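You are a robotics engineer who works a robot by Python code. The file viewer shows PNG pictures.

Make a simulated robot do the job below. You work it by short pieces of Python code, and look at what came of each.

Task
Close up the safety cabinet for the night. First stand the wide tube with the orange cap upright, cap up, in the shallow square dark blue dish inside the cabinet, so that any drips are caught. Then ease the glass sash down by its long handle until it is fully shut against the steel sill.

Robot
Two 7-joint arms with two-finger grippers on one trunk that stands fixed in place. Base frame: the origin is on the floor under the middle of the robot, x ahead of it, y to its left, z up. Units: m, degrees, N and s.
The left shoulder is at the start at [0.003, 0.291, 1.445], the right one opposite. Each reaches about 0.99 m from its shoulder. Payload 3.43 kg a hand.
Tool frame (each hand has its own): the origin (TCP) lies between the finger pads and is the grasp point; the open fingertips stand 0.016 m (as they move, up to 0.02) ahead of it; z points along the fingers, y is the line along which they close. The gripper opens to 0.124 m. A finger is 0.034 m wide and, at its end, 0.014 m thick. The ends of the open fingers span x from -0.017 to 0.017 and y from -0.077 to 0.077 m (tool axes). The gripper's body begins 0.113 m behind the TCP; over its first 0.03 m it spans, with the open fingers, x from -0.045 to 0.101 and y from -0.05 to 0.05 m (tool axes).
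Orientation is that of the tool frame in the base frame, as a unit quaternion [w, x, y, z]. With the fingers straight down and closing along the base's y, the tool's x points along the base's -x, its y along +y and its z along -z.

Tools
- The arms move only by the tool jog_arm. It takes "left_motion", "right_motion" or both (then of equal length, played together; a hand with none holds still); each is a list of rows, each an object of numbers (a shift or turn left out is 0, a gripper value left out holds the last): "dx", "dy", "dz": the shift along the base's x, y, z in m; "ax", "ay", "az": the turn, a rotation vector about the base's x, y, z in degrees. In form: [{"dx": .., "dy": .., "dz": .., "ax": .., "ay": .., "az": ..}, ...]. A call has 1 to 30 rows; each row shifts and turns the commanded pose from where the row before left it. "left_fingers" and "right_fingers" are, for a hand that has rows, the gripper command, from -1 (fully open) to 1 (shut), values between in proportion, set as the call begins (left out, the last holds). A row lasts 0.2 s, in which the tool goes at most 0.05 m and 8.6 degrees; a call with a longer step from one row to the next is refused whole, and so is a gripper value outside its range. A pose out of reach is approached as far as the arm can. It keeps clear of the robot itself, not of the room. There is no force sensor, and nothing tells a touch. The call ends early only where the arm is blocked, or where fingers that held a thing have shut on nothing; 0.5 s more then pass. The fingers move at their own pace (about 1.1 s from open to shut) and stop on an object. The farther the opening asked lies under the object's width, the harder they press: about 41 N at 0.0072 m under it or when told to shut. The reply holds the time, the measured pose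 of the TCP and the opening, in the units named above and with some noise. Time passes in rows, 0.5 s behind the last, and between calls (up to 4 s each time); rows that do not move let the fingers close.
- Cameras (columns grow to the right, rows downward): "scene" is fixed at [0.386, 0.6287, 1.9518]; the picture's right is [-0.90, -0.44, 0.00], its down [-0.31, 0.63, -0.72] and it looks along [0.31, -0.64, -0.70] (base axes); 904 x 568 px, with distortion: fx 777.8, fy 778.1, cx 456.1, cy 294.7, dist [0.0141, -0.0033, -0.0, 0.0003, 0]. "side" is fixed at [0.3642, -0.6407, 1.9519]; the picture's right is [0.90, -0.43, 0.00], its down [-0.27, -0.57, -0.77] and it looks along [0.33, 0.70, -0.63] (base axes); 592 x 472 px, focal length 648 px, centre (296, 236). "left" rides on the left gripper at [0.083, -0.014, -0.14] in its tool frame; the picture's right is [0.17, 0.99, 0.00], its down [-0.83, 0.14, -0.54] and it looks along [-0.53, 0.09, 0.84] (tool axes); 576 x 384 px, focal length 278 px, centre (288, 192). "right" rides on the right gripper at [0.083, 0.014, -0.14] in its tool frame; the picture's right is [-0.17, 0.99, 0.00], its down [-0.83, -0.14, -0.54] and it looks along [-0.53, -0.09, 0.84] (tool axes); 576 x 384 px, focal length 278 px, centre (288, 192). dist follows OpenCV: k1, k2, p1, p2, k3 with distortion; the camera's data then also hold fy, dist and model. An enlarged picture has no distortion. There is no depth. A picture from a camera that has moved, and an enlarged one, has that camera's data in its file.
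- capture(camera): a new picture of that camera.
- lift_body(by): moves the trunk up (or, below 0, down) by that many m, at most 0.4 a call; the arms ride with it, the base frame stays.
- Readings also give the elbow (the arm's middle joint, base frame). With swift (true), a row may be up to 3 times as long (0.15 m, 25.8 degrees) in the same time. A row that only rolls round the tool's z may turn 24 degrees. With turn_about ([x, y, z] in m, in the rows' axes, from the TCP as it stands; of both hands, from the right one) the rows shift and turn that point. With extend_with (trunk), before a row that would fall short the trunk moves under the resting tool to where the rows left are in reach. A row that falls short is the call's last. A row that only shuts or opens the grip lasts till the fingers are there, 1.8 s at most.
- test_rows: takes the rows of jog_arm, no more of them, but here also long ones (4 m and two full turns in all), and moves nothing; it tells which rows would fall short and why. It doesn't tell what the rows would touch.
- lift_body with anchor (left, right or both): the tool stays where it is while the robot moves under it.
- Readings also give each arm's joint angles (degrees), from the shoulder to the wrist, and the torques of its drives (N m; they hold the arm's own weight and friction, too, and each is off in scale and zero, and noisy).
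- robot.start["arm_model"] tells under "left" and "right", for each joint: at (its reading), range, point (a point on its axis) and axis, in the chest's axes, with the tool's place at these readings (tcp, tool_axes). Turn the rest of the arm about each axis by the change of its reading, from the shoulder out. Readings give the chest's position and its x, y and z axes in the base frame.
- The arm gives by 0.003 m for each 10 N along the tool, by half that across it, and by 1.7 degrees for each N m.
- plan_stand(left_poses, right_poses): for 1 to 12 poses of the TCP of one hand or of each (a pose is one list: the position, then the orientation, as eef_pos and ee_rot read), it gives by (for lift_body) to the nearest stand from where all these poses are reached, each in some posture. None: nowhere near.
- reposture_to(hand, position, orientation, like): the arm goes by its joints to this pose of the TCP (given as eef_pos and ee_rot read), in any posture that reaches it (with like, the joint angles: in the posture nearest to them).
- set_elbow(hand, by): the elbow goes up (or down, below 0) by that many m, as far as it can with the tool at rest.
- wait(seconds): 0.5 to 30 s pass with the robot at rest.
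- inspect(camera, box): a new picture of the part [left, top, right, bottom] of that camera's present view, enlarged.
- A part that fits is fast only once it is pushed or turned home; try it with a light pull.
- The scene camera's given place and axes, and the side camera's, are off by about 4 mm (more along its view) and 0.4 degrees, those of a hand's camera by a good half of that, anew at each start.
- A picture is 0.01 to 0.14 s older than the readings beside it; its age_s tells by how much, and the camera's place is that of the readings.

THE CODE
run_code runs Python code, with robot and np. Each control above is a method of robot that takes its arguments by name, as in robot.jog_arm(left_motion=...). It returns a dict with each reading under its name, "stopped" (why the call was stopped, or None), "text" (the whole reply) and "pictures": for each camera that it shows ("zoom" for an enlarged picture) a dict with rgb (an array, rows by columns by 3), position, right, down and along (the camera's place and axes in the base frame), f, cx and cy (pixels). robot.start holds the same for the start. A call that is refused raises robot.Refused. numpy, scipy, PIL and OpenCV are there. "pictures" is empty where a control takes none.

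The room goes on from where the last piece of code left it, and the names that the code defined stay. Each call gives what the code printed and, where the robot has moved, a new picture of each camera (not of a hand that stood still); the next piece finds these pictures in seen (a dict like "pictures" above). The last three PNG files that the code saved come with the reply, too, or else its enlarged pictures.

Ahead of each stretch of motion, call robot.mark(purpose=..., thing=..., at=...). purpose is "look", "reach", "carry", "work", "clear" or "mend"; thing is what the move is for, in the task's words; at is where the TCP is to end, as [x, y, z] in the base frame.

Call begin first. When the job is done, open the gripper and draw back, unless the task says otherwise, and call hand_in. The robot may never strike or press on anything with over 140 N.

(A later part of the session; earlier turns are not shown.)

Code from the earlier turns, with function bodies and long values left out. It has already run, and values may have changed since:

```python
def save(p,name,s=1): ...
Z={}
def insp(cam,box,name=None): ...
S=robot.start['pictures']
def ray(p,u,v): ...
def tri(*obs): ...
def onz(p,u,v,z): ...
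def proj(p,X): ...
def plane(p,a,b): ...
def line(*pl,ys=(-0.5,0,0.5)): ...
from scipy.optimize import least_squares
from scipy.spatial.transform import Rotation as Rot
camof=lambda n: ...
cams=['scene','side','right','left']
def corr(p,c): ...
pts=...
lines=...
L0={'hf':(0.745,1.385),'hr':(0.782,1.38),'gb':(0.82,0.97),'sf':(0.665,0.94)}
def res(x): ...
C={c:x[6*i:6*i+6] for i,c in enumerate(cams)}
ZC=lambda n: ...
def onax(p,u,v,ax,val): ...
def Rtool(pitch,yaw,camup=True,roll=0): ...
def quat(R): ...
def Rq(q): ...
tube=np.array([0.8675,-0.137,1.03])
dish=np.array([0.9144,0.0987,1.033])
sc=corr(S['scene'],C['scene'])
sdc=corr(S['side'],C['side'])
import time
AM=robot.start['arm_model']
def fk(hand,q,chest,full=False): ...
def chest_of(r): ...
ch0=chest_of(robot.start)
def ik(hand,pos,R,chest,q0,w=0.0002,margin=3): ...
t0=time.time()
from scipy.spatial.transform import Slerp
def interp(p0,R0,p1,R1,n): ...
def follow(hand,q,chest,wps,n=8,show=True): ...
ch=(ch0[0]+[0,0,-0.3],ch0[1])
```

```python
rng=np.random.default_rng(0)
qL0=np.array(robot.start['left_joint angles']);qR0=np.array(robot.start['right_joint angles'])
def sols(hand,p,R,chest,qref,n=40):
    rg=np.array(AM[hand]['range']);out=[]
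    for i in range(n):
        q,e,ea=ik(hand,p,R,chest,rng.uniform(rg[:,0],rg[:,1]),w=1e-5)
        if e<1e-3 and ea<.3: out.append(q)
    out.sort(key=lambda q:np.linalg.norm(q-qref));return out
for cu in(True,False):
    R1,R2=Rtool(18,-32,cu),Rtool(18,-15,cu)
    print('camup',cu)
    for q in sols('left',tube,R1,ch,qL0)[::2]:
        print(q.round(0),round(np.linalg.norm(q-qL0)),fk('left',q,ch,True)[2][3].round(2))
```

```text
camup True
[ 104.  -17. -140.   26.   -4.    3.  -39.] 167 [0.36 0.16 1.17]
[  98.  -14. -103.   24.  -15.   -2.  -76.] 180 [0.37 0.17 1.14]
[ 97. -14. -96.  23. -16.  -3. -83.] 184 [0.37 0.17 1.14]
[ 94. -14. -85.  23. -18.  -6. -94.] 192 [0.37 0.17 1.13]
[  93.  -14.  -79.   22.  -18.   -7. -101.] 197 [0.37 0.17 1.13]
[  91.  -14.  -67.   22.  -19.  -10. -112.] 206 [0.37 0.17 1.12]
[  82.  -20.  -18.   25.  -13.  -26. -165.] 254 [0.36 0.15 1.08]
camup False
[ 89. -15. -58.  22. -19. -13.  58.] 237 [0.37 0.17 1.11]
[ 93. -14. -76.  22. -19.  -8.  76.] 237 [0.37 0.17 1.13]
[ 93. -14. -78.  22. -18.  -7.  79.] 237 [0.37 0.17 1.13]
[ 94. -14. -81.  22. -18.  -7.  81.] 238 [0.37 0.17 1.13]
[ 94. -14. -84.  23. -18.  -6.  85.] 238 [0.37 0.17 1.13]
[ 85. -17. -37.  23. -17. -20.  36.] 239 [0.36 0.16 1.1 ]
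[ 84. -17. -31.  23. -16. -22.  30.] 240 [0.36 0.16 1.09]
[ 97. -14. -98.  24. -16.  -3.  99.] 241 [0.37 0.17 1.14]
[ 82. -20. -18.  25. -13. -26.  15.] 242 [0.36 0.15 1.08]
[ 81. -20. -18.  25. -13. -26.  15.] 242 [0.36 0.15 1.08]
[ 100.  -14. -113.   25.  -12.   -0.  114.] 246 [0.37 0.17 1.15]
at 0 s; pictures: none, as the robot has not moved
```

```python
R1,R2=Rtool(18,-30),Rtool(18,-15)
print(robot.plan_stand(left_poses=[[*map(float,tube),*quat(R1)],[*map(float,dish),*quat(R2)]])['text'])
robot.mark(purpose='reach',thing='wide tube with the orange cap',at=tube.tolist())
r=robot.lift_body(by=-0.32)
print(r['text'])
ch=chest_of(r)
pre=tube-R1[:,2]*0.17+[0,0,0.01]
qL=np.array(r['left_joint angles'])
qt,e,ea=ik('left',tube,R1,ch,np.array([98,-14,-103,24,-15,-2,-76.]));print(qt.round(),e,ea)
qp=follow('left',qt,ch,[('pre',pre,R1)])
for t in np.linspace(0,1,11):
    p,R,P=fk('left',qL+(qp-qL)*t,ch,True);print(round(t,1),p.round(3),R[:,2].round(2),R[:,0].round(2),P[5].round(2))
```

```text
by: -0.4
time: 4.2
left_eef_pos: [0.4751, 0.1407, 1.138]
left_ee_rot: [-0.244, 0.0, 0.97, -0.002]
left_gripper_width: 0.124
left_joint angles: [169.5, 16.1, -132.2, 83.1, 79.3, 115.2, -57.3]
left_joint torques: [25.3, 0.61, 5.69, -5.01, 0.49, -0.31, 0.06]
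left_elbow: [0.4001, 0.3737, 1.3582]
right_eef_pos: [0.4999, -0.1611, 1.0221]
right_ee_rot: [-0.245, 0.0, 0.969, -0.001]
right_gripper_width: 0.1242
right_joint angles: [168.8, 9.6, -126.6, 87.8, -83.8, 68.4, 147.5]
right_joint torques: [23.11, 2.38, 6.9, -6.19, -0.57, 0.82, 0.07]
right_elbow: [0.4059, -0.3284, 1.3638]
trunk travel left (down, up): [-0.271, 0.32]
chest position: [0.0932, 0.0001, 1.133]
chest axes: [[0.7984, -0.0002, -0.6022], [0.0, 1.0, -0.0002], [0.6022, 0.0002, 0.7984]]
the left hand was carried 0.149 m aside
the right hand was carried 0.097 m aside
[130.   4. -92.  70. -23. -33. -73.] 9.029643803278803e-06 0.0013999481334716676
   pre [135.  20. -83. 108. -49. -47. -51.] 0.0 elbow [0.48 0.39 1.18]
0.0 [0.476 0.14  1.138] [-0.47 -0.   -0.88] [-0.88  0.    0.47] [0.59 0.14 1.35]
0.1 [0.431 0.066 1.158] [-0.68 -0.21 -0.71] [-0.7  -0.11  0.7 ] [0.6  0.12 1.33]
0.2 [ 0.415 -0.009  1.184] [-0.75 -0.43 -0.5 ] [-0.47 -0.19  0.86] [0.6  0.1  1.31]
0.3 [ 0.426 -0.078  1.204] [-0.7  -0.64 -0.33] [-0.23 -0.24  0.94] [0.6  0.08 1.28]
0.4 [ 0.458 -0.135  1.21 ] [-0.54 -0.81 -0.21] [ 0.   -0.25  0.97] [0.59 0.06 1.26]
0.5 [ 0.505 -0.175  1.2  ] [-0.32 -0.93 -0.17] [ 0.19 -0.24  0.95] [0.58 0.05 1.24]
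0.6 [ 0.558 -0.194  1.175] [-0.06 -0.98 -0.2 ] [ 0.32 -0.21  0.93] [0.57 0.05 1.22]
0.7 [ 0.611 -0.188  1.143] [ 0.2  -0.95 -0.26] [ 0.39 -0.17  0.91] [0.56 0.04 1.21]
0.8 [ 0.659 -0.16   1.113] [ 0.44 -0.84 -0.32] [ 0.4  -0.13  0.91] [0.55 0.04 1.19]
0.9 [ 0.698 -0.114  1.094] [ 0.65 -0.67 -0.35] [ 0.36 -0.13  0.93] [0.54 0.05 1.18]
1.0 [ 0.727 -0.056  1.093] [ 0.82 -0.48 -0.31] [ 0.27 -0.15  0.95] [0.53 0.06 1.17]
at 4 s; pictures: scene, right, left, side
```

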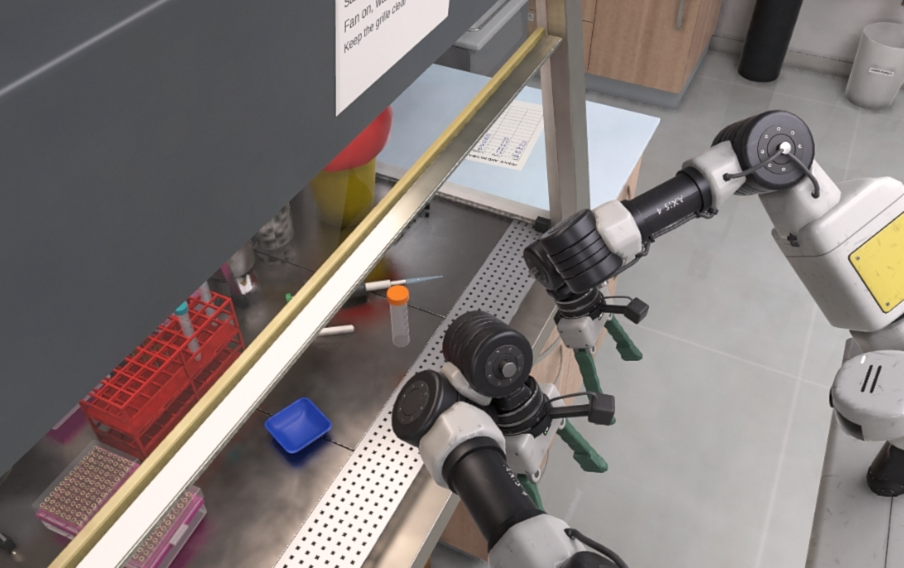

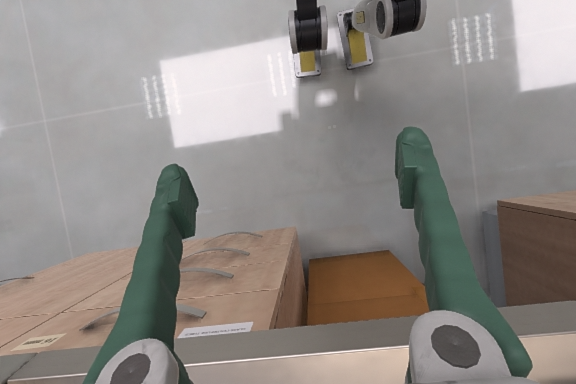

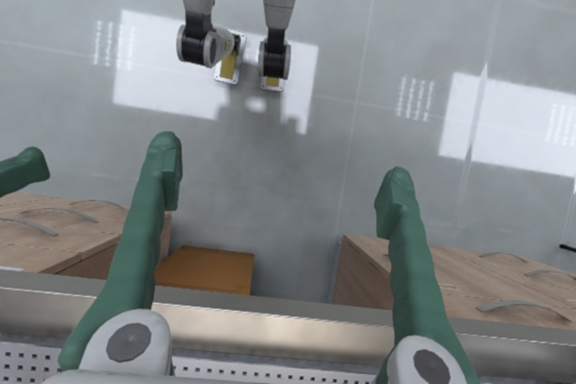

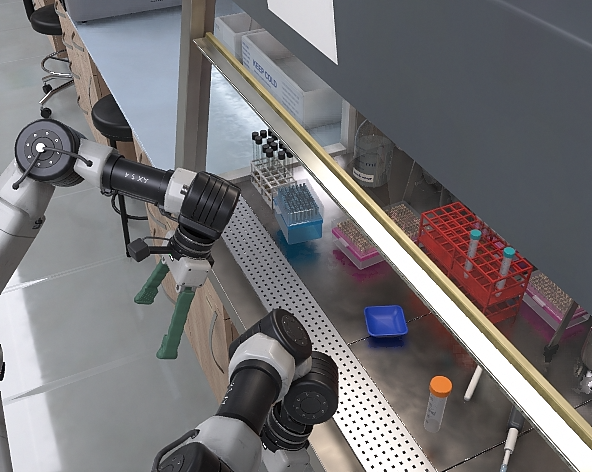

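```python
last=r
qR=np.array(r['right_joint angles'])
print(fk('right',qR,ch,True)[2].round(3));print(fk('left',qL,ch,True)[2].round(3))
for pitch,y1,y2 in((35,8,25),(32,12,25)):
    R1,R2=Rtool(pitch,y1,False),Rtool(pitch,y2,False)
    h=np.array([np.cos(np.radians(y1)),np.sin(np.radians(y1)),0])
    ys=-0.2
    print(pitch)
    follow('right',qR,ch,[('pre',tube-h*.11+[0,0,.04],R1),('tube',tube,R1),('dish',dish,R2),('back',[0.78,0.03,1.12],R2),('back2',[0.67,-0.12,1.28],Rtool(30,15,False)),('up',[0.69,ys,1.43],Rtool(30,0,False)),('top',[0.745,ys,1.41],Rtool(30,0,False)),('mid',[0.71,ys,1.2],Rtool(35,0,False)),('bot',[0.672,ys,0.97],Rtool(45,0,False))])
def rows_from(p,R,poses):
    rows=[]
    for p1,R1_ in poses:
        d=np.array(p1)-p;a=np.degrees(Rot.from_matrix(R1_@R.T).as_rotvec())
        rows.append(dict(zip(('dx','dy','dz','ax','ay','az'),map(float,np.r_[d,a]))));p,R=np.array(p1),R1_
    return rows
def pose(r,hand='right'):return np.array(r[hand+'_eef_pos']),Rq(r[hand+'_ee_rot'])
R1=Rtool(35,10,False);h=np.array([np.cos(np.radians(10)),np.sin(np.radians(10)),0])
pre=tube-h*.10+[0,0,.035]
p,R=pose(last)
rows=rows_from(p,R,interp(p,R,pre,R1,12))
print(robot.test_rows(right_motion=rows)['text'])
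```

```text
[[ 0.109 -0.216  1.121]
 [ 0.109 -0.291  1.121]
 [ 0.194 -0.31   1.197]
 [ 0.408 -0.33   1.362]
 [ 0.575 -0.12   1.293]
 [ 0.617 -0.16   1.237]
 [ 0.591 -0.16   1.189]]
[[0.109 0.216 1.121]
 [0.109 0.291 1.121]
 [0.191 0.323 1.196]
 [0.401 0.375 1.359]
 [0.61  0.201 1.305]
 [0.592 0.141 1.354]
 [0.566 0.14  1.306]]
35
   pre [ 163.   28. -112.  108.  -58.  -24.  160.] 0.0202 elbow [ 0.4  -0.45  1.32]
   tube [ 153.   20. -115.   85.  -46.  -20.  146.] 0.0 elbow [ 0.45 -0.4   1.27]
   dish [ 146.   -9. -115.   45.  -37.   -0.  131.] 0.0 elbow [ 0.47 -0.2   1.23]
   back [ 161.   11. -107.   88.  -49.  -11.  147.] 0.0 elbow [ 0.43 -0.34  1.33]
   back2 [167.  31. -79. 107. -81. -12. 154.] 0.0116 elbow [ 0.37 -0.46  1.35]
   up [167.  35. -69.  91. -81. -17. 139.] 0.1156 elbow [ 0.36 -0.49  1.34]
   top [167.  29. -74.  79. -81. -18. 135.] 0.1107 elbow [ 0.37 -0.45  1.35]
   mid [167.  33. -93. 107. -81. -15. 163.] 0.0686 elbow [ 0.37 -0.47  1.34]
   bot [144.  37. -92. 120. -81. -28. 169.] 0.0263 elbow [ 0.42 -0.5   1.21]
32
   pre [ 161.   33. -111.  111.  -53.  -27.  153.] 0.0192 elbow [ 0.4  -0.47  1.3 ]
   tube [ 152.   24. -114.   88.  -41.  -23.  139.] 0.0 elbow [ 0.44 -0.42  1.26]
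   dish [ 144.   -7. -112.   49.  -35.   -6.  130.] 0.0 elbow [ 0.47 -0.22  1.22]
   back [ 160.   13. -105.   91.  -49.  -16.  146.] 0.0 elbow [ 0.44 -0.35  1.32]
   back2 [167.  31. -79. 107. -81. -12. 154.] 0.0116 elbow [ 0.37 -0.46  1.35]
   up [167.  35. -69.  91. -81. -17. 139.] 0.1156 elbow [ 0.36 -0.49  1.34]
   top [167.  29. -74.  79. -81. -18. 135.] 0.1107 elbow [ 0.37 -0.45  1.35]
   mid [167.  33. -93. 107. -81. -15. 163.] 0.0686 elbow [ 0.37 -0.47  1.34]
   bot [144.  37. -92. 120. -81. -28. 169.] 0.0263 elbow [ 0.42 -0.5   1.21]
every row is in reach
at 4 s; pictures: scene, side
```

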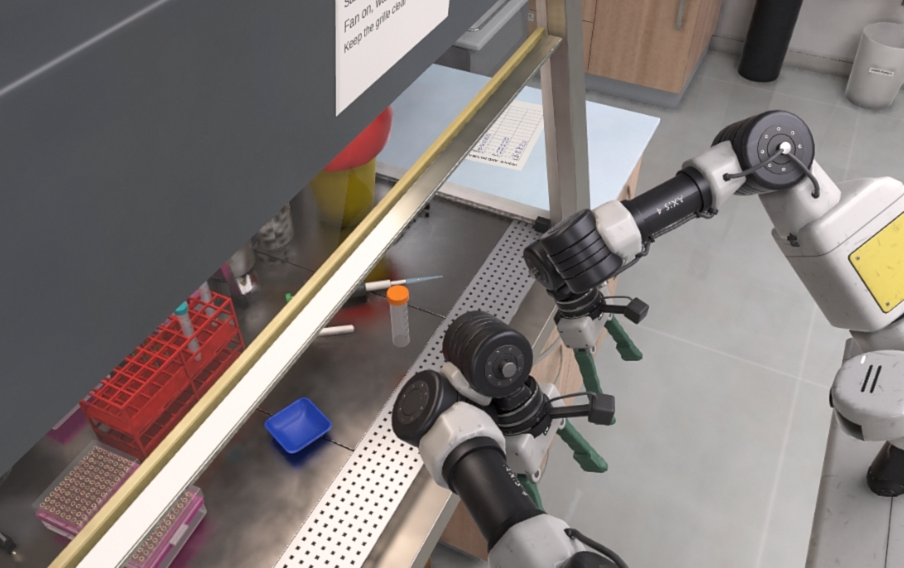

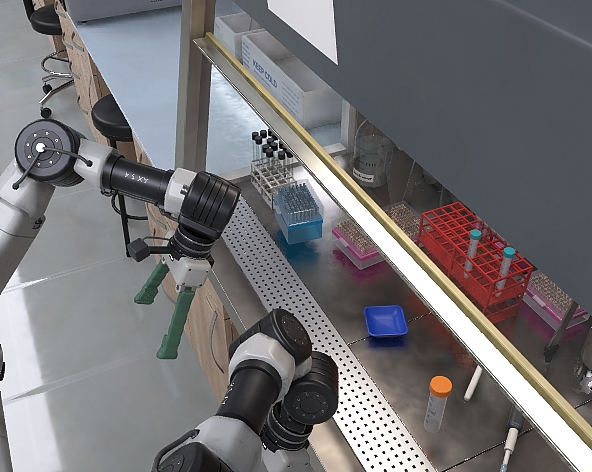

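```python
from scipy.interpolate import CubicSpline,PchipInterpolator
def prof(n,a=True,b=True,k=2):
    w=np.ones(n)
    for i in range(min(k,n)):
        if a:w[i]=min(w[i],(i+1)/(k+1))
        if b:w[-1-i]=min(w[-1-i],(i+1)/(k+1))
    return np.cumsum(w)/w.sum()
def path(p,R,wps,v=0.035,w=7.5,a=True,b=True):
    P=np.array([p]+[x[0] for x in wps],float);Rs=Rot.from_matrix([R]+[x[1] for x in wps])
    seg=np.maximum(np.linalg.norm(np.diff(P,axis=0),axis=1)/v,np.degrees((Rs[1:]*Rs[:-1].inv()).magnitude())/w)+1e-6
    s=np.r_[0,np.cumsum(seg)];sp=PchipInterpolator(s,P);sl=Slerp(s,Rs)
    n=max(1,int(np.ceil(s[-1]+a+b)))
    while True:
        ts=np.minimum(prof(n,a,b)*s[-1],s[-1]);out=[(sp(t),sl(t).as_matrix()) for t in ts]
        rr=np.array([list(x.values()) for x in rows_from(p,R,out)])
        if np.linalg.norm(rr[:,:3],axis=1).max()<0.049 and np.linalg.norm(rr[:,3:],axis=1).max()<8.5:return out
        n+=1
cmd={h:pose(last,h) for h in('left','right')}
def play(hand,poses,fingers=None):
    global last
    kw={hand+'_motion':rows_from(*cmd[hand],poses)}
    if fingers is not None:kw[hand+'_fingers']=fingers
    last=robot.jog_arm(**kw);print(last['text'])
    cmd[hand]=(np.array(poses[-1][0]),poses[-1][1]) if not last['stopped'] else pose(last,hand)
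    return last
robot.mark(purpose='reach',thing='wide tube with the orange cap',at=tube.tolist())
ps=path(*cmd['right'],[(pre,R1)]);print(len(ps),pre,quat(R1))
r=play('right',ps,fingers=-0.2)
```

```text
14 [ 0.76901922 -0.15436482  1.065     ] [0.4599915203559568, -0.07730808799086704, 0.8836354891620862, 0.04024404334920053]
time: 7.3
left_eef_pos: [0.474, 0.1393, 1.1375]
left_ee_rot: [-0.244, 0.0, 0.97, -0.001]
left_gripper_width: 0.124
left_joint angles: [169.4, 16.0, -132.4, 83.1, 79.6, 115.2, -57.1]
left_joint torques: [24.76, 0.73, 5.27, -4.91, 0.43, -0.26, 0.0]
left_elbow: [0.3976, 0.3745, 1.3591]
right_eef_pos: [0.7664, -0.1534, 1.0648]
right_ee_rot: [0.457, -0.079, 0.885, 0.043]
right_gripper_width: 0.0746
right_joint angles: [150.6, 32.0, -95.9, 105.3, -65.3, -27.6, 150.1]
right_joint torques: [22.34, -0.43, 11.55, -2.98, 1.03, -0.87, 0.24]
right_elbow: [0.4237, -0.4661, 1.2551]
right joints allow a turn about the tool's z of: [20.0, -330.0]
trunk travel left (down, up): [-0.271, 0.32]
chest position: [0.0917, 0.0001, 1.1333]
chest axes: [[0.799, 0.0, -0.6014], [0.0, 1.0, 0.0], [0.6014, 0.0, 0.799]]
at 7 s; pictures: scene, right, side
```

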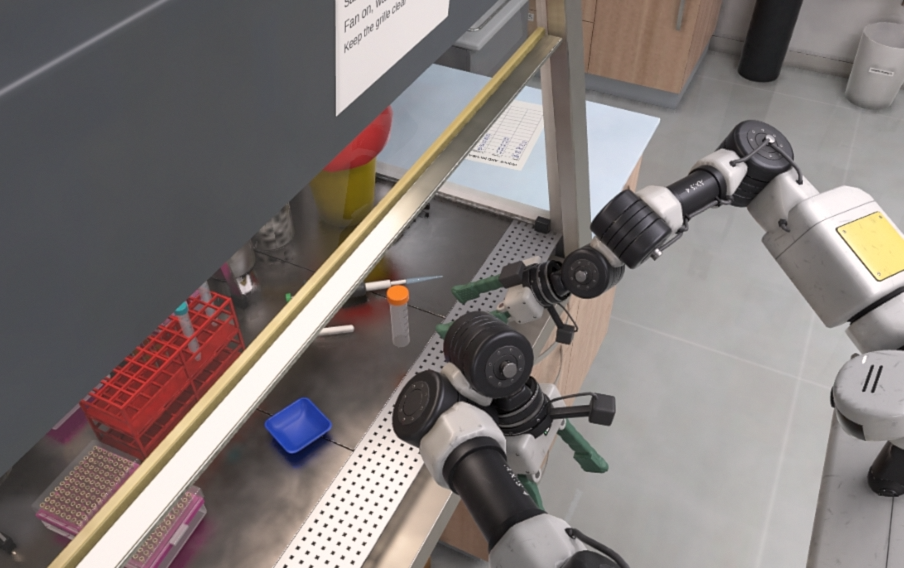

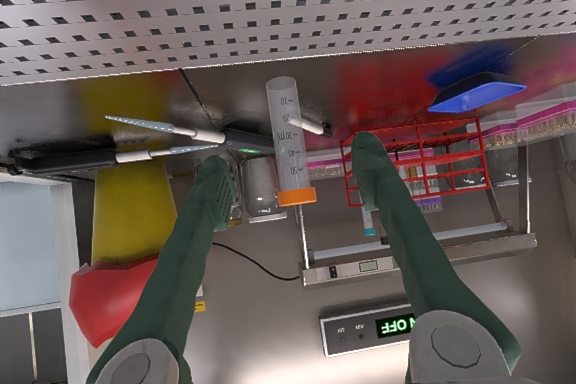

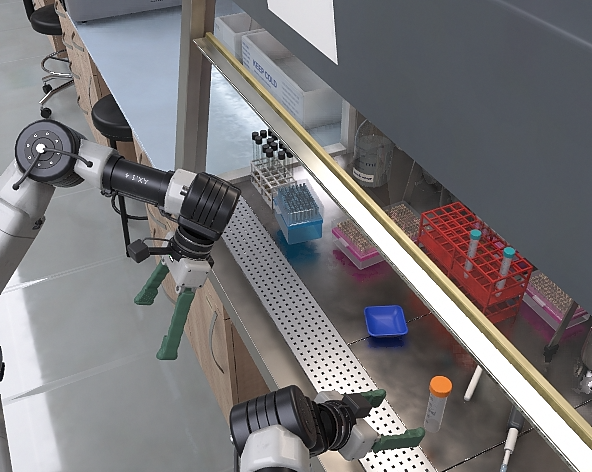

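```python
insp('right',[170,60,410,220],'r5')
insp('right',[415,30,550,120],'r6')
for n in('r5','r6'):
    print(n,[proj(Z[n],X).round() for X in([0.8673,-0.1369,1.0777],[0.8677,-0.1368,0.9631],[0.9144,0.0987,0.9824],[0.8233,0.0898,0.9616],[0.8238,-0.2192,0.9621])])
```

```text
r5 {'position': array([ 0.6057, -0.1683,  1.0781]), 'right': array([-0.0816,  0.9868,  0.1398]), 'down': array([ 0.0627, -0.135 ,  0.9889]), 'along': array([ 0.9947,  0.0895, -0.051 ]), 'f': 667.7, 'cx': 283.2, 'cy': 316.8, 'age_s': 0.028, 'rgb': (384, 576, 3)}
r6 {'position': array([ 0.6057, -0.1683,  1.0781]), 'right': array([-0.0816,  0.9868,  0.1398]), 'down': array([ 0.0627, -0.135 ,  0.9889]), 'along': array([ 0.9947,  0.0895, -0.051 ]), 'f': 1187.0, 'cx': -541.9, 'cy': 691.2, 'age_s': 0.028, 'rgb': (384, 576, 3)}
r5 [array([308., 347.]), array([267.,  65.]), array([730.,  95.]), array([883., -54.]), array([26., 29.])]
r6 [array([-499.,  744.]), array([-570.,  244.]), array([253., 298.]), array([525.,  32.]), array([-1000.,   179.])]
at 7 s; pictures: 062_zoom.png, 063_zoom.png
```

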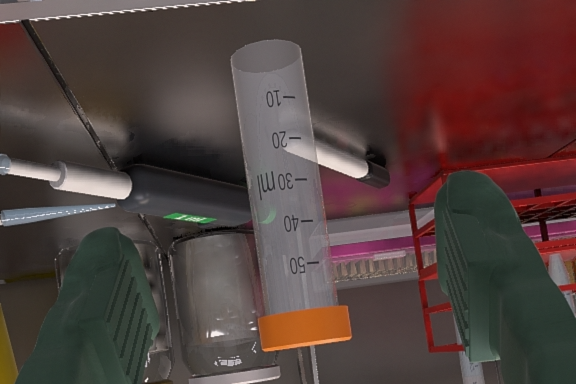

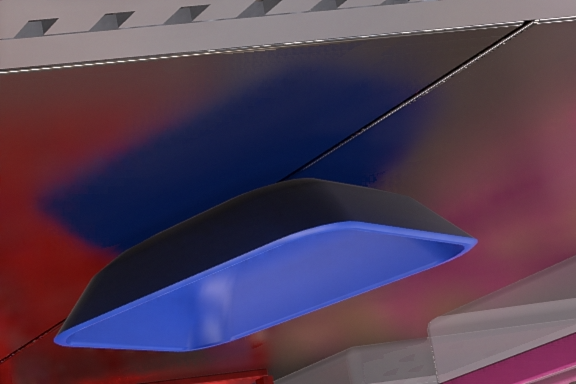

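```python
def corr(p,c):
    B=np.c_[p['right'],p['down'],p['along']]
    q=dict(p);R=Rot.from_rotvec(B@c[3:]).as_matrix()
    q['position']=p['position']+B@c[:3]
    for k in('right','down','along'):q[k]=R@p[k]
    return q
pts['cap'].append(('r5',307,345));pts['base'].append(('r5',266,57));pts['s1'].append(('r6',532,22));pts['s2'].append(('r5',26,21));pts['dish'].append(('r6',258,294))
lines['gb']+=[('r6',0,73),('r6',576,18),('r5',26,21)]
def ba():
    global C,X
    P0={k:tri(*[(Z[n],u,v) for n,u,v in o])[0] for k,o in pts.items()}
    x0=np.r_[np.zeros(24),np.concatenate(list(P0.values())),np.ravel([L0[k] for k in lines]),0]
    sol=least_squares(res,x0,x_scale=0.01);x=sol.x
    sd=np.sqrt(np.diag(np.linalg.inv(sol.jac.T@sol.jac)))
    print('cost',sol.cost,len(sol.fun),len(x))
    C={c:x[6*i:6*i+6] for i,c in enumerate(cams)};X={}
    for c in cams:print(c,C[c][:3].round(4),np.degrees(C[c][3:]).round(2))
    j=24
    for k in pts: X[k]=x[j:j+3];print(k,x[j:j+3].round(4),sd[j:j+3].round(4));j+=3
    for k in lines: X[k]=x[j:j+2];print(k,x[j:j+2].round(4),sd[j:j+2].round(4));j+=2
    X['yaw']=x[-1];print('yaw',np.degrees(x[-1]))
ba()
print('cap bottom front',onax(ZC('r5'),303,310,0,0.85))
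print('dish near bottom',onz(ZC('r6'),300,178,X['base'][2]))
```

```text
cost 17.899072631548947 137 63
scene [-0.0005 -0.0011  0.0004] [-0.14 -0.1  -0.  ]
side [-0.0021  0.0029  0.0001] [-0.22 -0.05 -0.07]
right [ 0.     -0.0001  0.0013] [-0.12 -0.27 -0.12]
left [ 0.0005  0.0013 -0.0012] [-0.03  0.21  0.17]
cap [ 0.8684 -0.138   1.077 ] [0.0014 0.0015 0.0014]
base [ 0.8695 -0.1381  0.9603] [0.0016 0.0015 0.0016]
s1 [0.8249 0.0892 0.96  ] [0.0013 0.0016 0.0015]
s2 [ 0.8253 -0.2201  0.9598] [0.0019 0.0016 0.0018]
dish [0.916  0.0979 0.9815] [0.0014 0.0016 0.0015]
sillR [ 0.6695 -0.4938  0.929 ] [0.0021 0.003  0.0036]
sillL [0.6651 0.6815 0.9314] [0.0029 0.007  0.0062]
gR [ 0.8219 -0.5196  0.9675] [0.0024 0.003  0.0035]
hL [0.7414 0.6694 1.386 ] [0.0032 0.0059 0.0035]
mk [ 0.9566 -0.1215  0.9665] [0.0017 0.0017 0.002 ]
hf [0.7442 1.3845] [0.0025 0.0022]
hr [0.7756 1.3833] [0.0025 0.0021]
gb [0.8242 0.9604] [0.0016 0.0017]
sf [0.6664 0.9326] [0.0028 0.0079]
yaw -0.1834071359295508
cap bottom front [ 0.85   -0.14    1.0644]
dish near bottom [0.8903 0.0929 0.9603]
at 7 s; pictures: none, as the robot has not moved
```

```python
cmd['right']=pose(last)
grasp=np.array([0.869,-0.138,1.028])
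robot.mark(purpose='reach',thing='wide tube with the orange cap',at=grasp.tolist())
ps=path(*cmd['right'],[(grasp,R1)],v=0.022)
r=play('right',ps)
r=play('right',[cmd['right']],fingers=0.64)
```

```text
time: 9.4
left_eef_pos: [0.4743, 0.1394, 1.1373]
left_ee_rot: [-0.244, 0.0, 0.97, -0.002]
left_gripper_width: 0.124
left_joint angles: [169.4, 16.0, -132.3, 83.1, 79.5, 115.2, -57.2]
left_joint torques: [24.79, 0.99, 5.4, -5.44, 0.32, -0.31, 0.01]
left_elbow: [0.3976, 0.3745, 1.3591]
right_eef_pos: [0.8721, -0.1378, 1.0275]
right_ee_rot: [0.463, -0.076, 0.882, 0.04]
right_gripper_width: 0.0746
right_joint angles: [143.4, 24.2, -98.8, 82.8, -52.0, -26.2, 133.6]
right_joint torques: [25.72, 0.99, 11.81, -2.56, 1.43, -0.62, 0.13]
right_elbow: [0.4597, -0.4218, 1.2189]
right joints allow a turn about the tool's z of: [230.0, -330.0]
trunk travel left (down, up): [-0.271, 0.32]
chest position: [0.092, 0.0001, 1.133]
chest axes: [[0.7987, 0.0, -0.6017], [0.0, 1.0, 0.0], [0.6017, 0.0, 0.7987]]
time: 10.3
left_eef_pos: [0.4742, 0.1393, 1.1373]
left_ee_rot: [-0.244, 0.0, 0.97, -0.002]
left_gripper_width: 0.124
left_joint angles: [169.4, 16.0, -132.3, 83.1, 79.5, 115.2, -57.2]
left_joint torques: [24.97, 0.25, 5.38, -5.18, 0.35, -0.3, 0.02]
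left_elbow: [0.4025, 0.376, 1.3591]
right_eef_pos: [0.8697, -0.1374, 1.0269]
right_ee_rot: [0.463, -0.075, 0.882, 0.039]
right_gripper_width: 0.026
right_joint angles: [143.4, 24.3, -98.6, 83.0, -52.1, -26.3, 133.7]
right_joint torques: [25.96, 0.32, 11.57, -2.58, 1.23, -0.47, 0.14]
right_elbow: [0.4597, -0.4218, 1.2189]
right joints allow a turn about the tool's z of: [230.0, -330.0]
trunk travel left (down, up): [-0.271, 0.32]
chest position: [0.092, 0.0001, 1.133]
chest axes: [[0.7987, 0.0, -0.6017], [0.0, 1.0, 0.0], [0.6017, 0.0, 0.7987]]
at 10 s; pictures: scene, right, side
```

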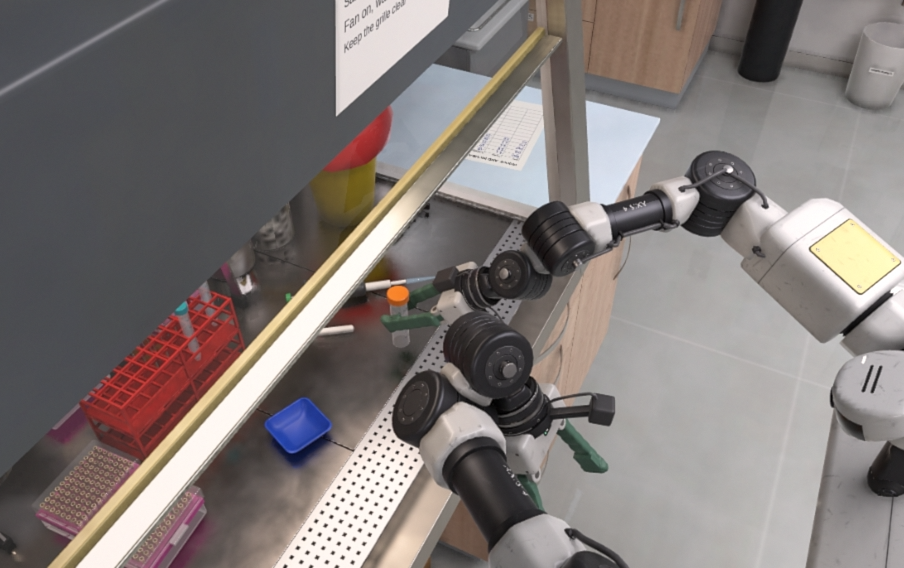

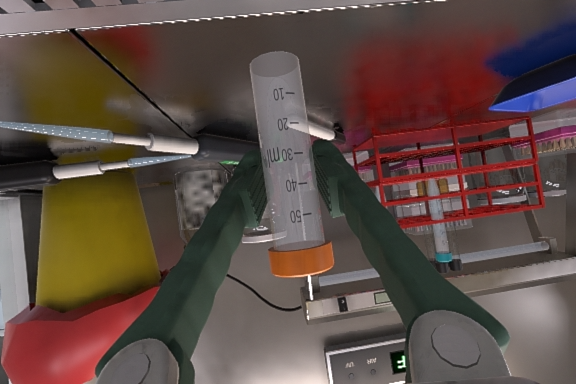

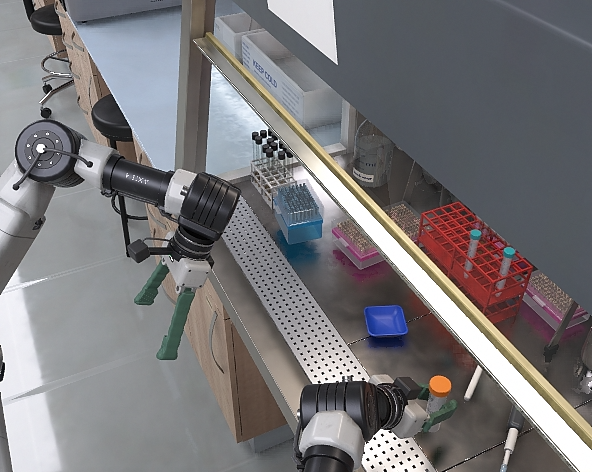

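```python
gp,gR=pose(last)
g_img=seen['right']
R2=Rtool(35,26,False)
place=np.array([0.916,0.098,1.029])
robot.mark(purpose='carry',thing='wide tube with the orange cap',at=place.tolist())
wps=[(grasp+[0,0.003,0.025],R1),(grasp+[0.012,0.06,0.052],Rtool(35,14,False)),(place+[-0.006,-0.03,0.052],Rtool(35,24,False)),(place+[0,0,0.033],R2),(place+[0,0,0.016],R2)]
ps=path(*cmd['right'],wps,v=0.024)
for p_,_ in ps:print(p_.round(3))
t=robot.test_rows(right_motion=rows_from(*cmd['right'],ps))['text'];print(t)
if 'every row' in t:
    r=play('right',ps)
    insp('right',[150,0,420,180],'r7')
    insp('scene',[240,345,370,465],'sc5')
    insp('side',[330,245,450,355],'sd5')
```

```text
[ 0.869 -0.138  1.037]
[ 0.869 -0.136  1.051]
[ 0.871 -0.124  1.065]
[ 0.876 -0.102  1.076]
[ 0.881 -0.078  1.08 ]
[ 0.885 -0.056  1.08 ]
[ 0.89  -0.034  1.081]
[ 0.894 -0.011  1.081]
[0.899 0.011 1.081]
[0.903 0.034 1.081]
[0.907 0.055 1.081]
[0.912 0.076 1.08 ]
[0.916 0.097 1.066]
[0.916 0.098 1.053]
[0.916 0.098 1.045]
every row is in reach
time: 13.9
left_eef_pos: [0.4742, 0.1392, 1.1373]
left_ee_rot: [-0.244, 0.0, 0.97, -0.002]
left_gripper_width: 0.124
left_joint angles: [169.2, 16.0, -132.4, 83.1, 79.8, 115.2, -57.0]
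left_joint torques: [24.34, 0.3, 5.24, -5.07, 0.38, -0.27, 0.06]
left_elbow: [0.4023, 0.3744, 1.3576]
right_eef_pos: [0.9182, 0.0995, 1.0443]
right_ee_rot: [0.453, -0.199, 0.863, 0.104]
right_gripper_width: 0.026
right_joint angles: [140.2, -8.3, -98.0, 39.3, -43.2, -6.7, 114.6]
right_joint torques: [28.53, 3.63, 7.34, -3.63, 1.94, -0.21, 0.12]
right_elbow: [0.4777, -0.2027, 1.2041]
right joints allow a turn about the tool's z of: [90.0, 0.0]
trunk travel left (down, up): [-0.271, 0.32]
chest position: [0.0907, 0.001, 1.1339]
chest axes: [[0.7993, 0.0001, -0.6009], [0.0, 1.0, 0.0001], [0.6009, -0.0001, 0.7993]]
r7 {'position': array([0.7659, 0.0411, 1.0546]), 'right': array([-0.3464,  0.9285,  0.1341]), 'down': array([ 0.0884, -0.1099,  0.99  ]), 'along': array([ 0.9339,  0.3549, -0.044 ]), 'f': 593.5, 'cx': 294.4, 'cy': 409.6, 'age_s': 0.044, 'rgb': (384, 576, 3)}
sc5 {'position': array([0.386 , 0.6287, 1.9518]), 'right': array([-0.8982, -0.4395,  0.    ]), 'down': array([-0.3067,  0.6268, -0.7163]), 'along': array([ 0.3148, -0.6434, -0.6978]), 'f': 3701.0, 'cx': 1170.3, 'cy': -239.0, 'age_s': 0.084, 'rgb': (571, 904, 3)}
sd5 {'position': array([ 0.3642, -0.6407,  1.9519]), 'right': array([ 0.9019, -0.4319,  0.    ]), 'down': array([-0.2735, -0.5711, -0.7739]), 'along': array([ 0.3343,  0.698 , -0.6333]), 'f': 2782.2, 'cx': -107.3, 'cy': -38.6, 'age_s': 0.054, 'rgb': (472, 592, 3)}
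at 14 s; pictures: scene, right, side, 069_zoom.png, 070_zoom.png, 071_zoom.png
```

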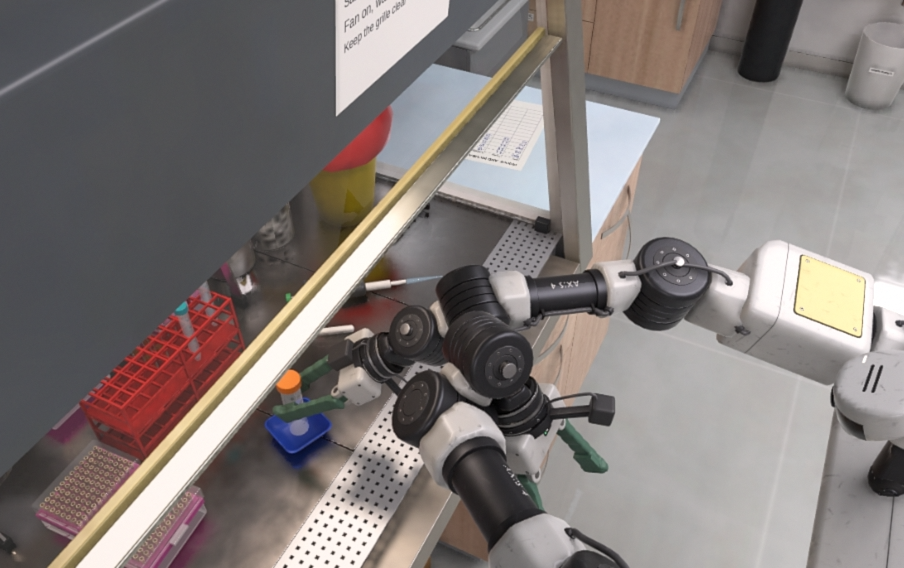

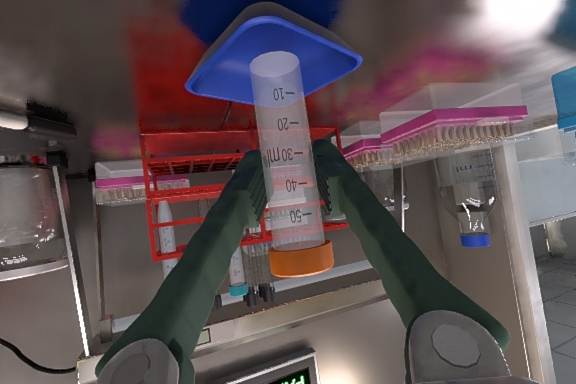

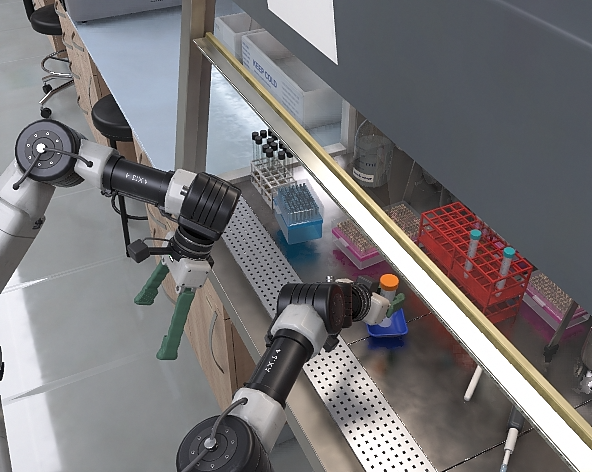

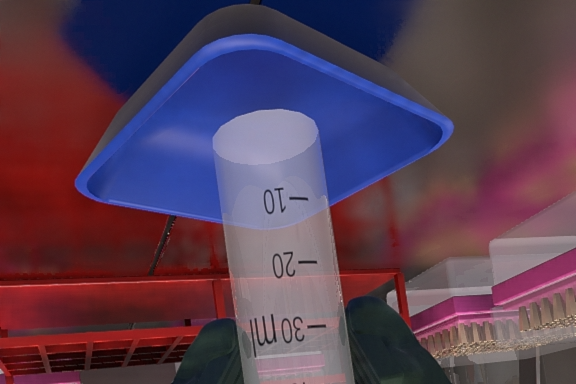

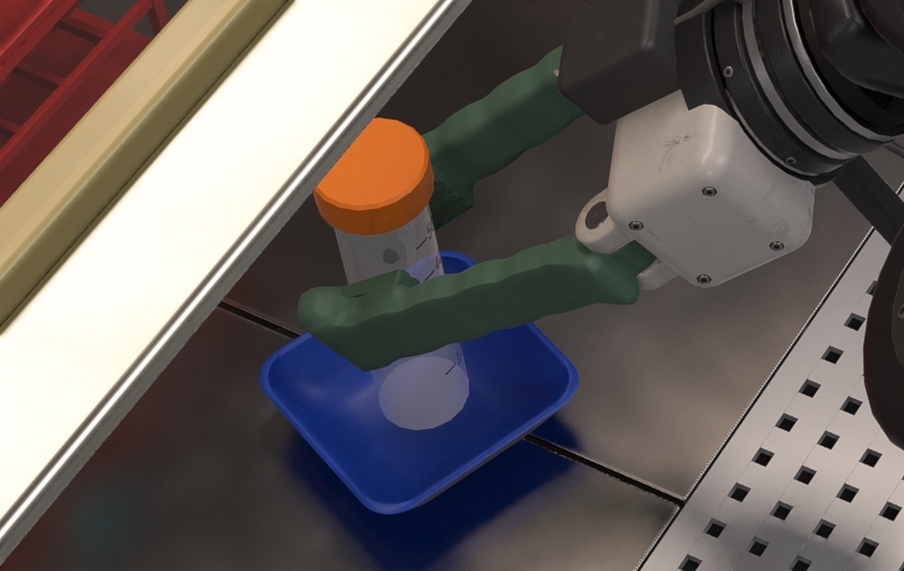

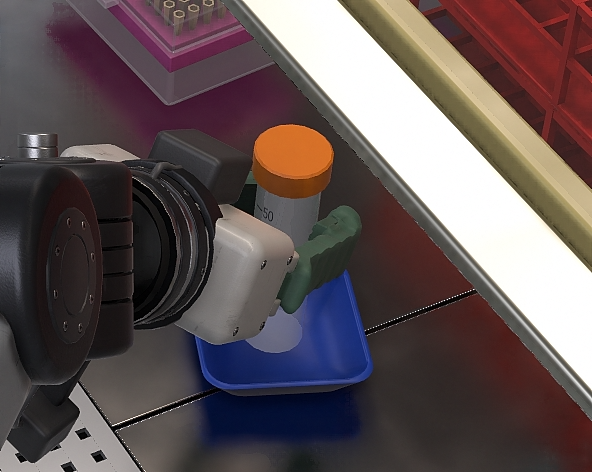

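```python
print('base',tri((ZC('sc5'),424,392),(ZC('r7'),266,137),(ZC('sd5'),272,329)),'cap',tri((ZC('sc5'),371,163),(ZC('sd5'),294,151)))
print('dish',tri((ZC('sc5'),419,378),(ZC('r7'),267,155)))
p0=cmd['right'][0]
r=play('right',[(p0-[0,0,d],R2) for d in(0.005,0.010,0.0135,0.0158)])
insp('right',[150,0,420,180],'r8')
```

```text
base (array([0.9149, 0.099 , 0.9746]), [0.001, 0.0015, 0.0011]) cap (array([0.9141, 0.0991, 1.0922]), [0.0002, 0.0002])
dish (array([0.9165, 0.098 , 0.9788]), [0.0018, 0.0018])
time: 15.0
left_eef_pos: [0.4735, 0.1394, 1.1376]
left_ee_rot: [-0.243, 0.001, 0.97, -0.001]
left_gripper_width: 0.124
left_joint angles: [169.2, 16.0, -132.4, 83.1, 79.9, 115.2, -56.9]
left_joint torques: [24.71, -0.35, 5.24, -5.16, 0.43, -0.26, 0.04]
left_elbow: [0.4037, 0.3738, 1.3581]
right_eef_pos: [0.9162, 0.0979, 1.0319]
right_ee_rot: [0.454, -0.199, 0.862, 0.104]
right_gripper_width: 0.026
right_joint angles: [139.9, -7.8, -100.8, 41.1, -41.2, -6.5, 116.9]
right_joint torques: [24.67, 3.58, 6.35, -2.9, 0.62, 0.24, 0.12]
right_elbow: [0.4794, -0.2091, 1.1984]
right joints allow a turn about the tool's z of: [100.0, 0.0]
trunk travel left (down, up): [-0.271, 0.32]
chest position: [0.0918, -0.0006, 1.1346]
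chest axes: [[0.7997, 0.0, -0.6003], [0.0, 1.0, 0.0], [0.6003, 0.0, 0.7997]]
r8 {'position': array([0.7657, 0.0414, 1.0415]), 'right': array([-0.347 ,  0.928 ,  0.1355]), 'down': array([ 0.0858, -0.1125,  0.99  ]), 'along': array([ 0.9339,  0.3551, -0.0406]), 'f': 593.5, 'cx': 294.4, 'cy': 409.6, 'age_s': 0.03, 'rgb': (384, 576, 3)}
at 15 s; pictures: scene, right, side, 074_zoom.png
```

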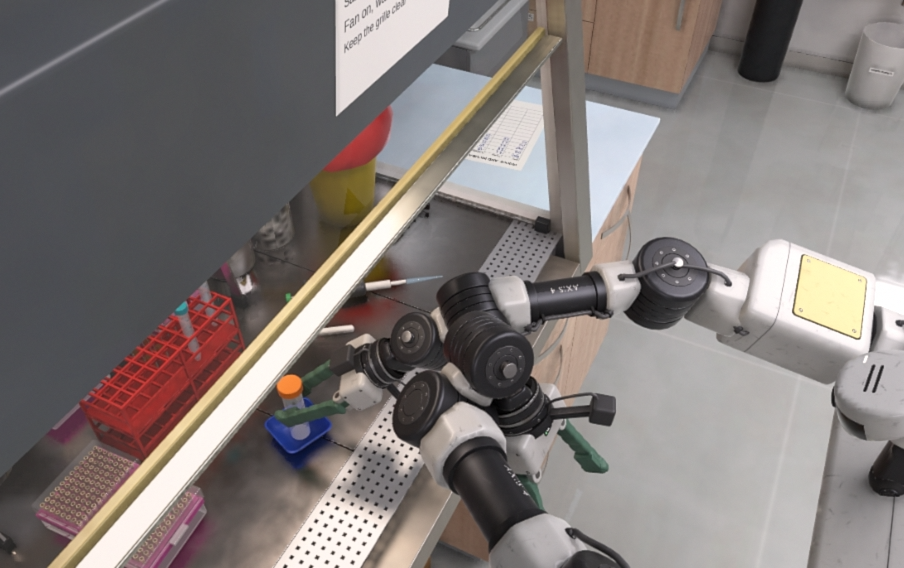

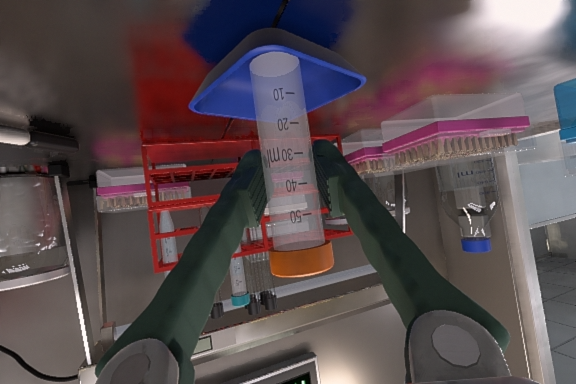

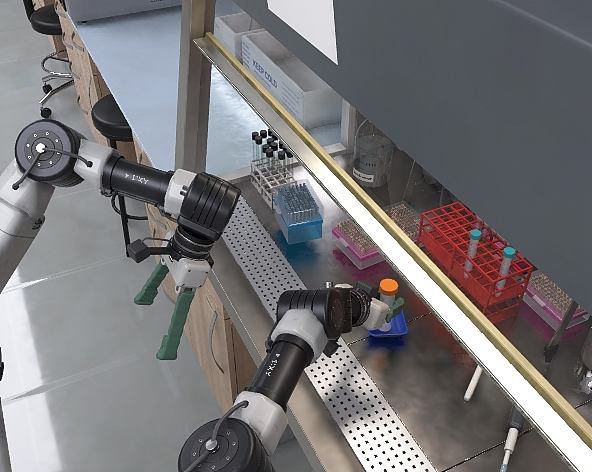

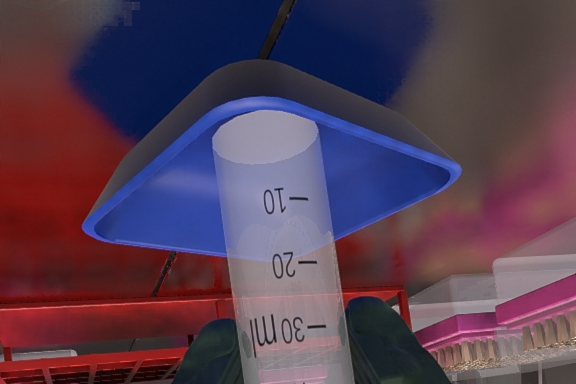

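```python
qR=np.array(last['right_joint angles']);ch=chest_of(last)
h2=np.array([np.cos(np.radians(26)),np.sin(np.radians(26)),0])
for ys,pt in((-0.10,40),(-0.10,35),(-0.04,38)):
    R3=Rtool(pt,0,False)
    wps=[(cmd['right'][0]-h2*0.06+[0,0,0.012],R2),(np.array([0.695,ys,1.105]),R3)]
    ps=path(*cmd['right'],wps,v=0.03)
    print(ys,pt,robot.test_rows(right_motion=rows_from(*cmd['right'],ps))['text'])
    q=follow('right',qR,ch,[('a',*wps[0]),('b',*wps[1])])
    q=follow('right',q,ch0,[('up',[0.695,ys,1.425],R3),('top',[0.747,ys,1.40],R3),('mid',[0.71,ys,1.18],R3),('bot',[0.673,ys,0.95],R3)])
```

```text
-0.1 40 right hand would fall short: row 11, 12, 13 (row 11: joint 5, 7 at its end (1 is at the shoulder); short by 0.008 m and 1.0 degrees; the last pose is in reach with the trunk moved by 0.1 m; with extend_with the robot looks for a place from which the rows are in reach)
   a [143.   3. -98.  66. -46. -16. 125.] 0.0 elbow [ 0.48 -0.28  1.22]
   b [160.  20. -94. 104. -81. -15. 169.] 0.0395 elbow [ 0.42 -0.39  1.32]
   up [ 128.   14. -102.   85.  -72.  -17.  160.] 0.0047 elbow [ 0.33 -0.35  1.64]
   top [ 124.   11. -105.   74.  -65.  -16.  152.] 0.0 elbow [ 0.35 -0.33  1.61]
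   mid [ 108.   13. -114.   87.  -54.  -36.  160.] 0.0 elbow [ 0.38 -0.35  1.5 ]
   bot [  88.    7. -130.   75.  -29.  -46.  154.] 0.0 elbow [ 0.38 -0.31  1.36]
-0.1 35 right hand would fall short: row 11, 12, 13 (row 11: joint 5, 7 at its end (1 is at the shoulder); short by 0.02 m and 2.0 degrees; the last pose is in reach with the trunk moved by 0.05 m; with extend_with the robot looks for a place from which the rows are in reach)
   a [143.   3. -98.  66. -46. -16. 125.] 0.0 elbow [ 0.48 -0.28  1.22]
   b [157.  22. -92. 108. -81. -22. 169.] 0.0504 elbow [ 0.43 -0.41  1.31]
   up [ 126.   15. -100.   89.  -72.  -25.  162.] 0.0071 elbow [ 0.34 -0.36  1.62]
   top [ 122.   13. -103.   79.  -65.  -25.  153.] 0.0 elbow [ 0.35 -0.35  1.6 ]
   mid [ 105.   14. -113.   89.  -52.  -44.  159.] 0.0 elbow [ 0.38 -0.36  1.49]
   bot [  87.    6. -132.   76.  -24.  -52.  152.] 0.0 elbow [ 0.38 -0.31  1.36]
-0.04 38 right hand would fall short: row 10, 11, 12 (row 10: joint 5, 7 at its end (1 is at the shoulder); short by 0.01 m and 1.0 degrees; the last pose is in reach with the trunk moved by 0.05 m; with extend_with the robot looks for a place from which the rows are in reach)
   a [143.   3. -98.  66. -46. -16. 125.] 0.0 elbow [ 0.48 -0.28  1.22]
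   b [159.  12. -93.  98. -81. -16. 169.] 0.0545 elbow [ 0.43 -0.34  1.33]
   up [ 126.    6. -100.   79.  -74.  -20.  162.] 0.0083 elbow [ 0.34 -0.3   1.63]
   top [ 122.    3. -103.   68.  -67.  -19.  154.] 0.0 elbow [ 0.35 -0.28  1.6 ]
   mid [ 106.    5. -112.   81.  -56.  -38.  163.] 0.0 elbow [ 0.39 -0.29  1.49]
   bot [  86.   -2. -129.   68.  -33.  -47.  158.] 0.0 elbow [ 0.38 -0.25  1.35]
at 15 s; pictures: scene, side
```

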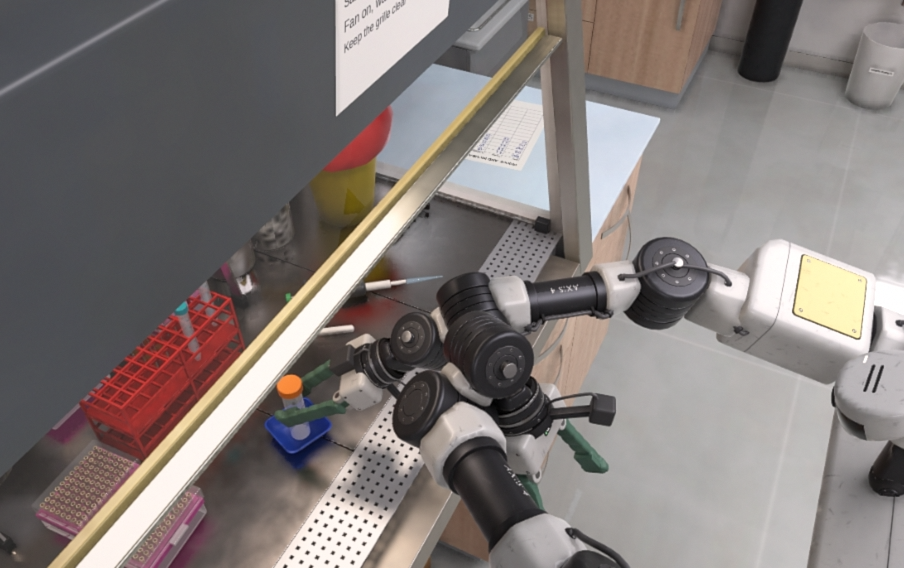

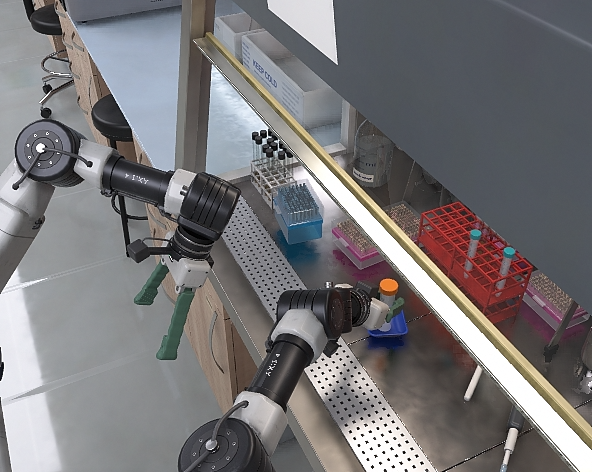

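```python
R3=Rtool(40,22,False)
out=np.array([0.685,-0.06,1.105])
wps=[(cmd['right'][0]-h2*0.06+[0,0,0.012],R2),(out,R3)]
ps=path(*cmd['right'],wps,v=0.03)
t=robot.test_rows(right_motion=rows_from(*cmd['right'],ps))['text'];print(t)
q=follow('right',qR,ch,[('a',*wps[0]),('b',*wps[1])])
if 'every row' in t:
    robot.mark(purpose='clear',thing='wide tube with the orange cap',at=out.tolist())
    r=play('right',[(cmd['right'][0]+[0,0,0.001],R2)],fingers=-0.15)
    r=play('right',ps)
    insp('scene',[240,345,370,465],'sc6')
    insp('right',[200,20,576,300],'r9')
```

```text
every row is in reach
   a [143.   3. -98.  66. -46. -16. 125.] 0.0 elbow [ 0.48 -0.28  1.22]
   b [156.  25. -90. 110. -71. -16. 155.] 0.0 elbow [ 0.42 -0.43  1.3 ]
time: 15.9
left_eef_pos: [0.4741, 0.1394, 1.1373]
left_ee_rot: [-0.244, 0.0, 0.97, -0.001]
left_gripper_width: 0.124
left_joint angles: [169.2, 16.0, -132.4, 83.1, 79.9, 115.2, -56.9]
left_joint torques: [25.12, 0.68, 4.94, -5.14, 0.45, -0.29, 0.03]
left_elbow: [0.4037, 0.3738, 1.3581]
right_eef_pos: [0.9176, 0.0987, 1.0307]
right_ee_rot: [0.454, -0.197, 0.863, 0.103]
right_gripper_width: 0.0715
right_joint angles: [139.7, -7.7, -100.7, 41.1, -41.1, -6.7, 116.8]
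right_joint torques: [27.88, 3.88, 7.72, -3.2, 1.72, -0.42, 0.17]
right_elbow: [0.4787, -0.2093, 1.1979]
right joints allow a turn about the tool's z of: [100.0, 0.0]
trunk travel left (down, up): [-0.271, 0.32]
chest position: [0.0919, 0.0001, 1.1353]
chest axes: [[0.7993, 0.0, -0.6009], [0.0, 1.0, 0.0], [0.6009, 0.0, 0.7993]]
time: 18.9
left_eef_pos: [0.4742, 0.1393, 1.1372]
left_ee_rot: [-0.244, 0.0, 0.97, -0.001]
left_gripper_width: 0.124
left_joint angles: [169.2, 16.0, -132.3, 83.1, 79.7, 115.2, -57.0]
left_joint torques: [25.61, 0.35, 5.36, -4.86, 0.37, -0.25, 0.03]
left_elbow: [0.4012, 0.3743, 1.3598]
right_eef_pos: [0.6867, -0.0612, 1.1039]
right_ee_rot: [0.42, -0.175, 0.887, 0.08]
right_gripper_width: 0.0715
right_joint angles: [155.1, 25.5, -88.5, 110.5, -72.0, -17.4, 154.3]
right_joint torques: [20.99, 0.07, 10.69, -4.1, 0.63, -0.69, 0.1]
right_elbow: [0.4255, -0.4268, 1.2887]
right joints allow a turn about the tool's z of: [20.0, -330.0]
trunk travel left (down, up): [-0.271, 0.32]
chest position: [0.0921, 0.0001, 1.1349]
chest axes: [[0.7991, -0.0001, -0.6012], [0.0001, 1.0, 0.0], [0.6012, 0.0, 0.7991]]
sc6 {'position': array([0.386 , 0.6287, 1.9518]), 'right': array([-0.8982, -0.4395,  0.    ]), 'down': array([-0.3067,  0.6268, -0.7163]), 'along': array([ 0.3148, -0.6434, -0.6978]), 'f': 3701.0, 'cx': 1170.3, 'cy': -239.0, 'age_s': 0.046, 'rgb': (571, 904, 3)}
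r9 {'position': array([ 0.5321, -0.1084,  1.128 ]), 'right': array([-0.2734,  0.9541,  0.1225]), 'down': array([ 0.1533, -0.0825,  0.9847]), 'along': array([ 0.9497,  0.288 , -0.1238]), 'f': 381.5, 'cx': 181.0, 'cy': 235.9, 'age_s': 0.04, 'rgb': (384, 576, 3)}
at 19 s; pictures: scene, right, side, 083_zoom.png, 084_zoom.png
```

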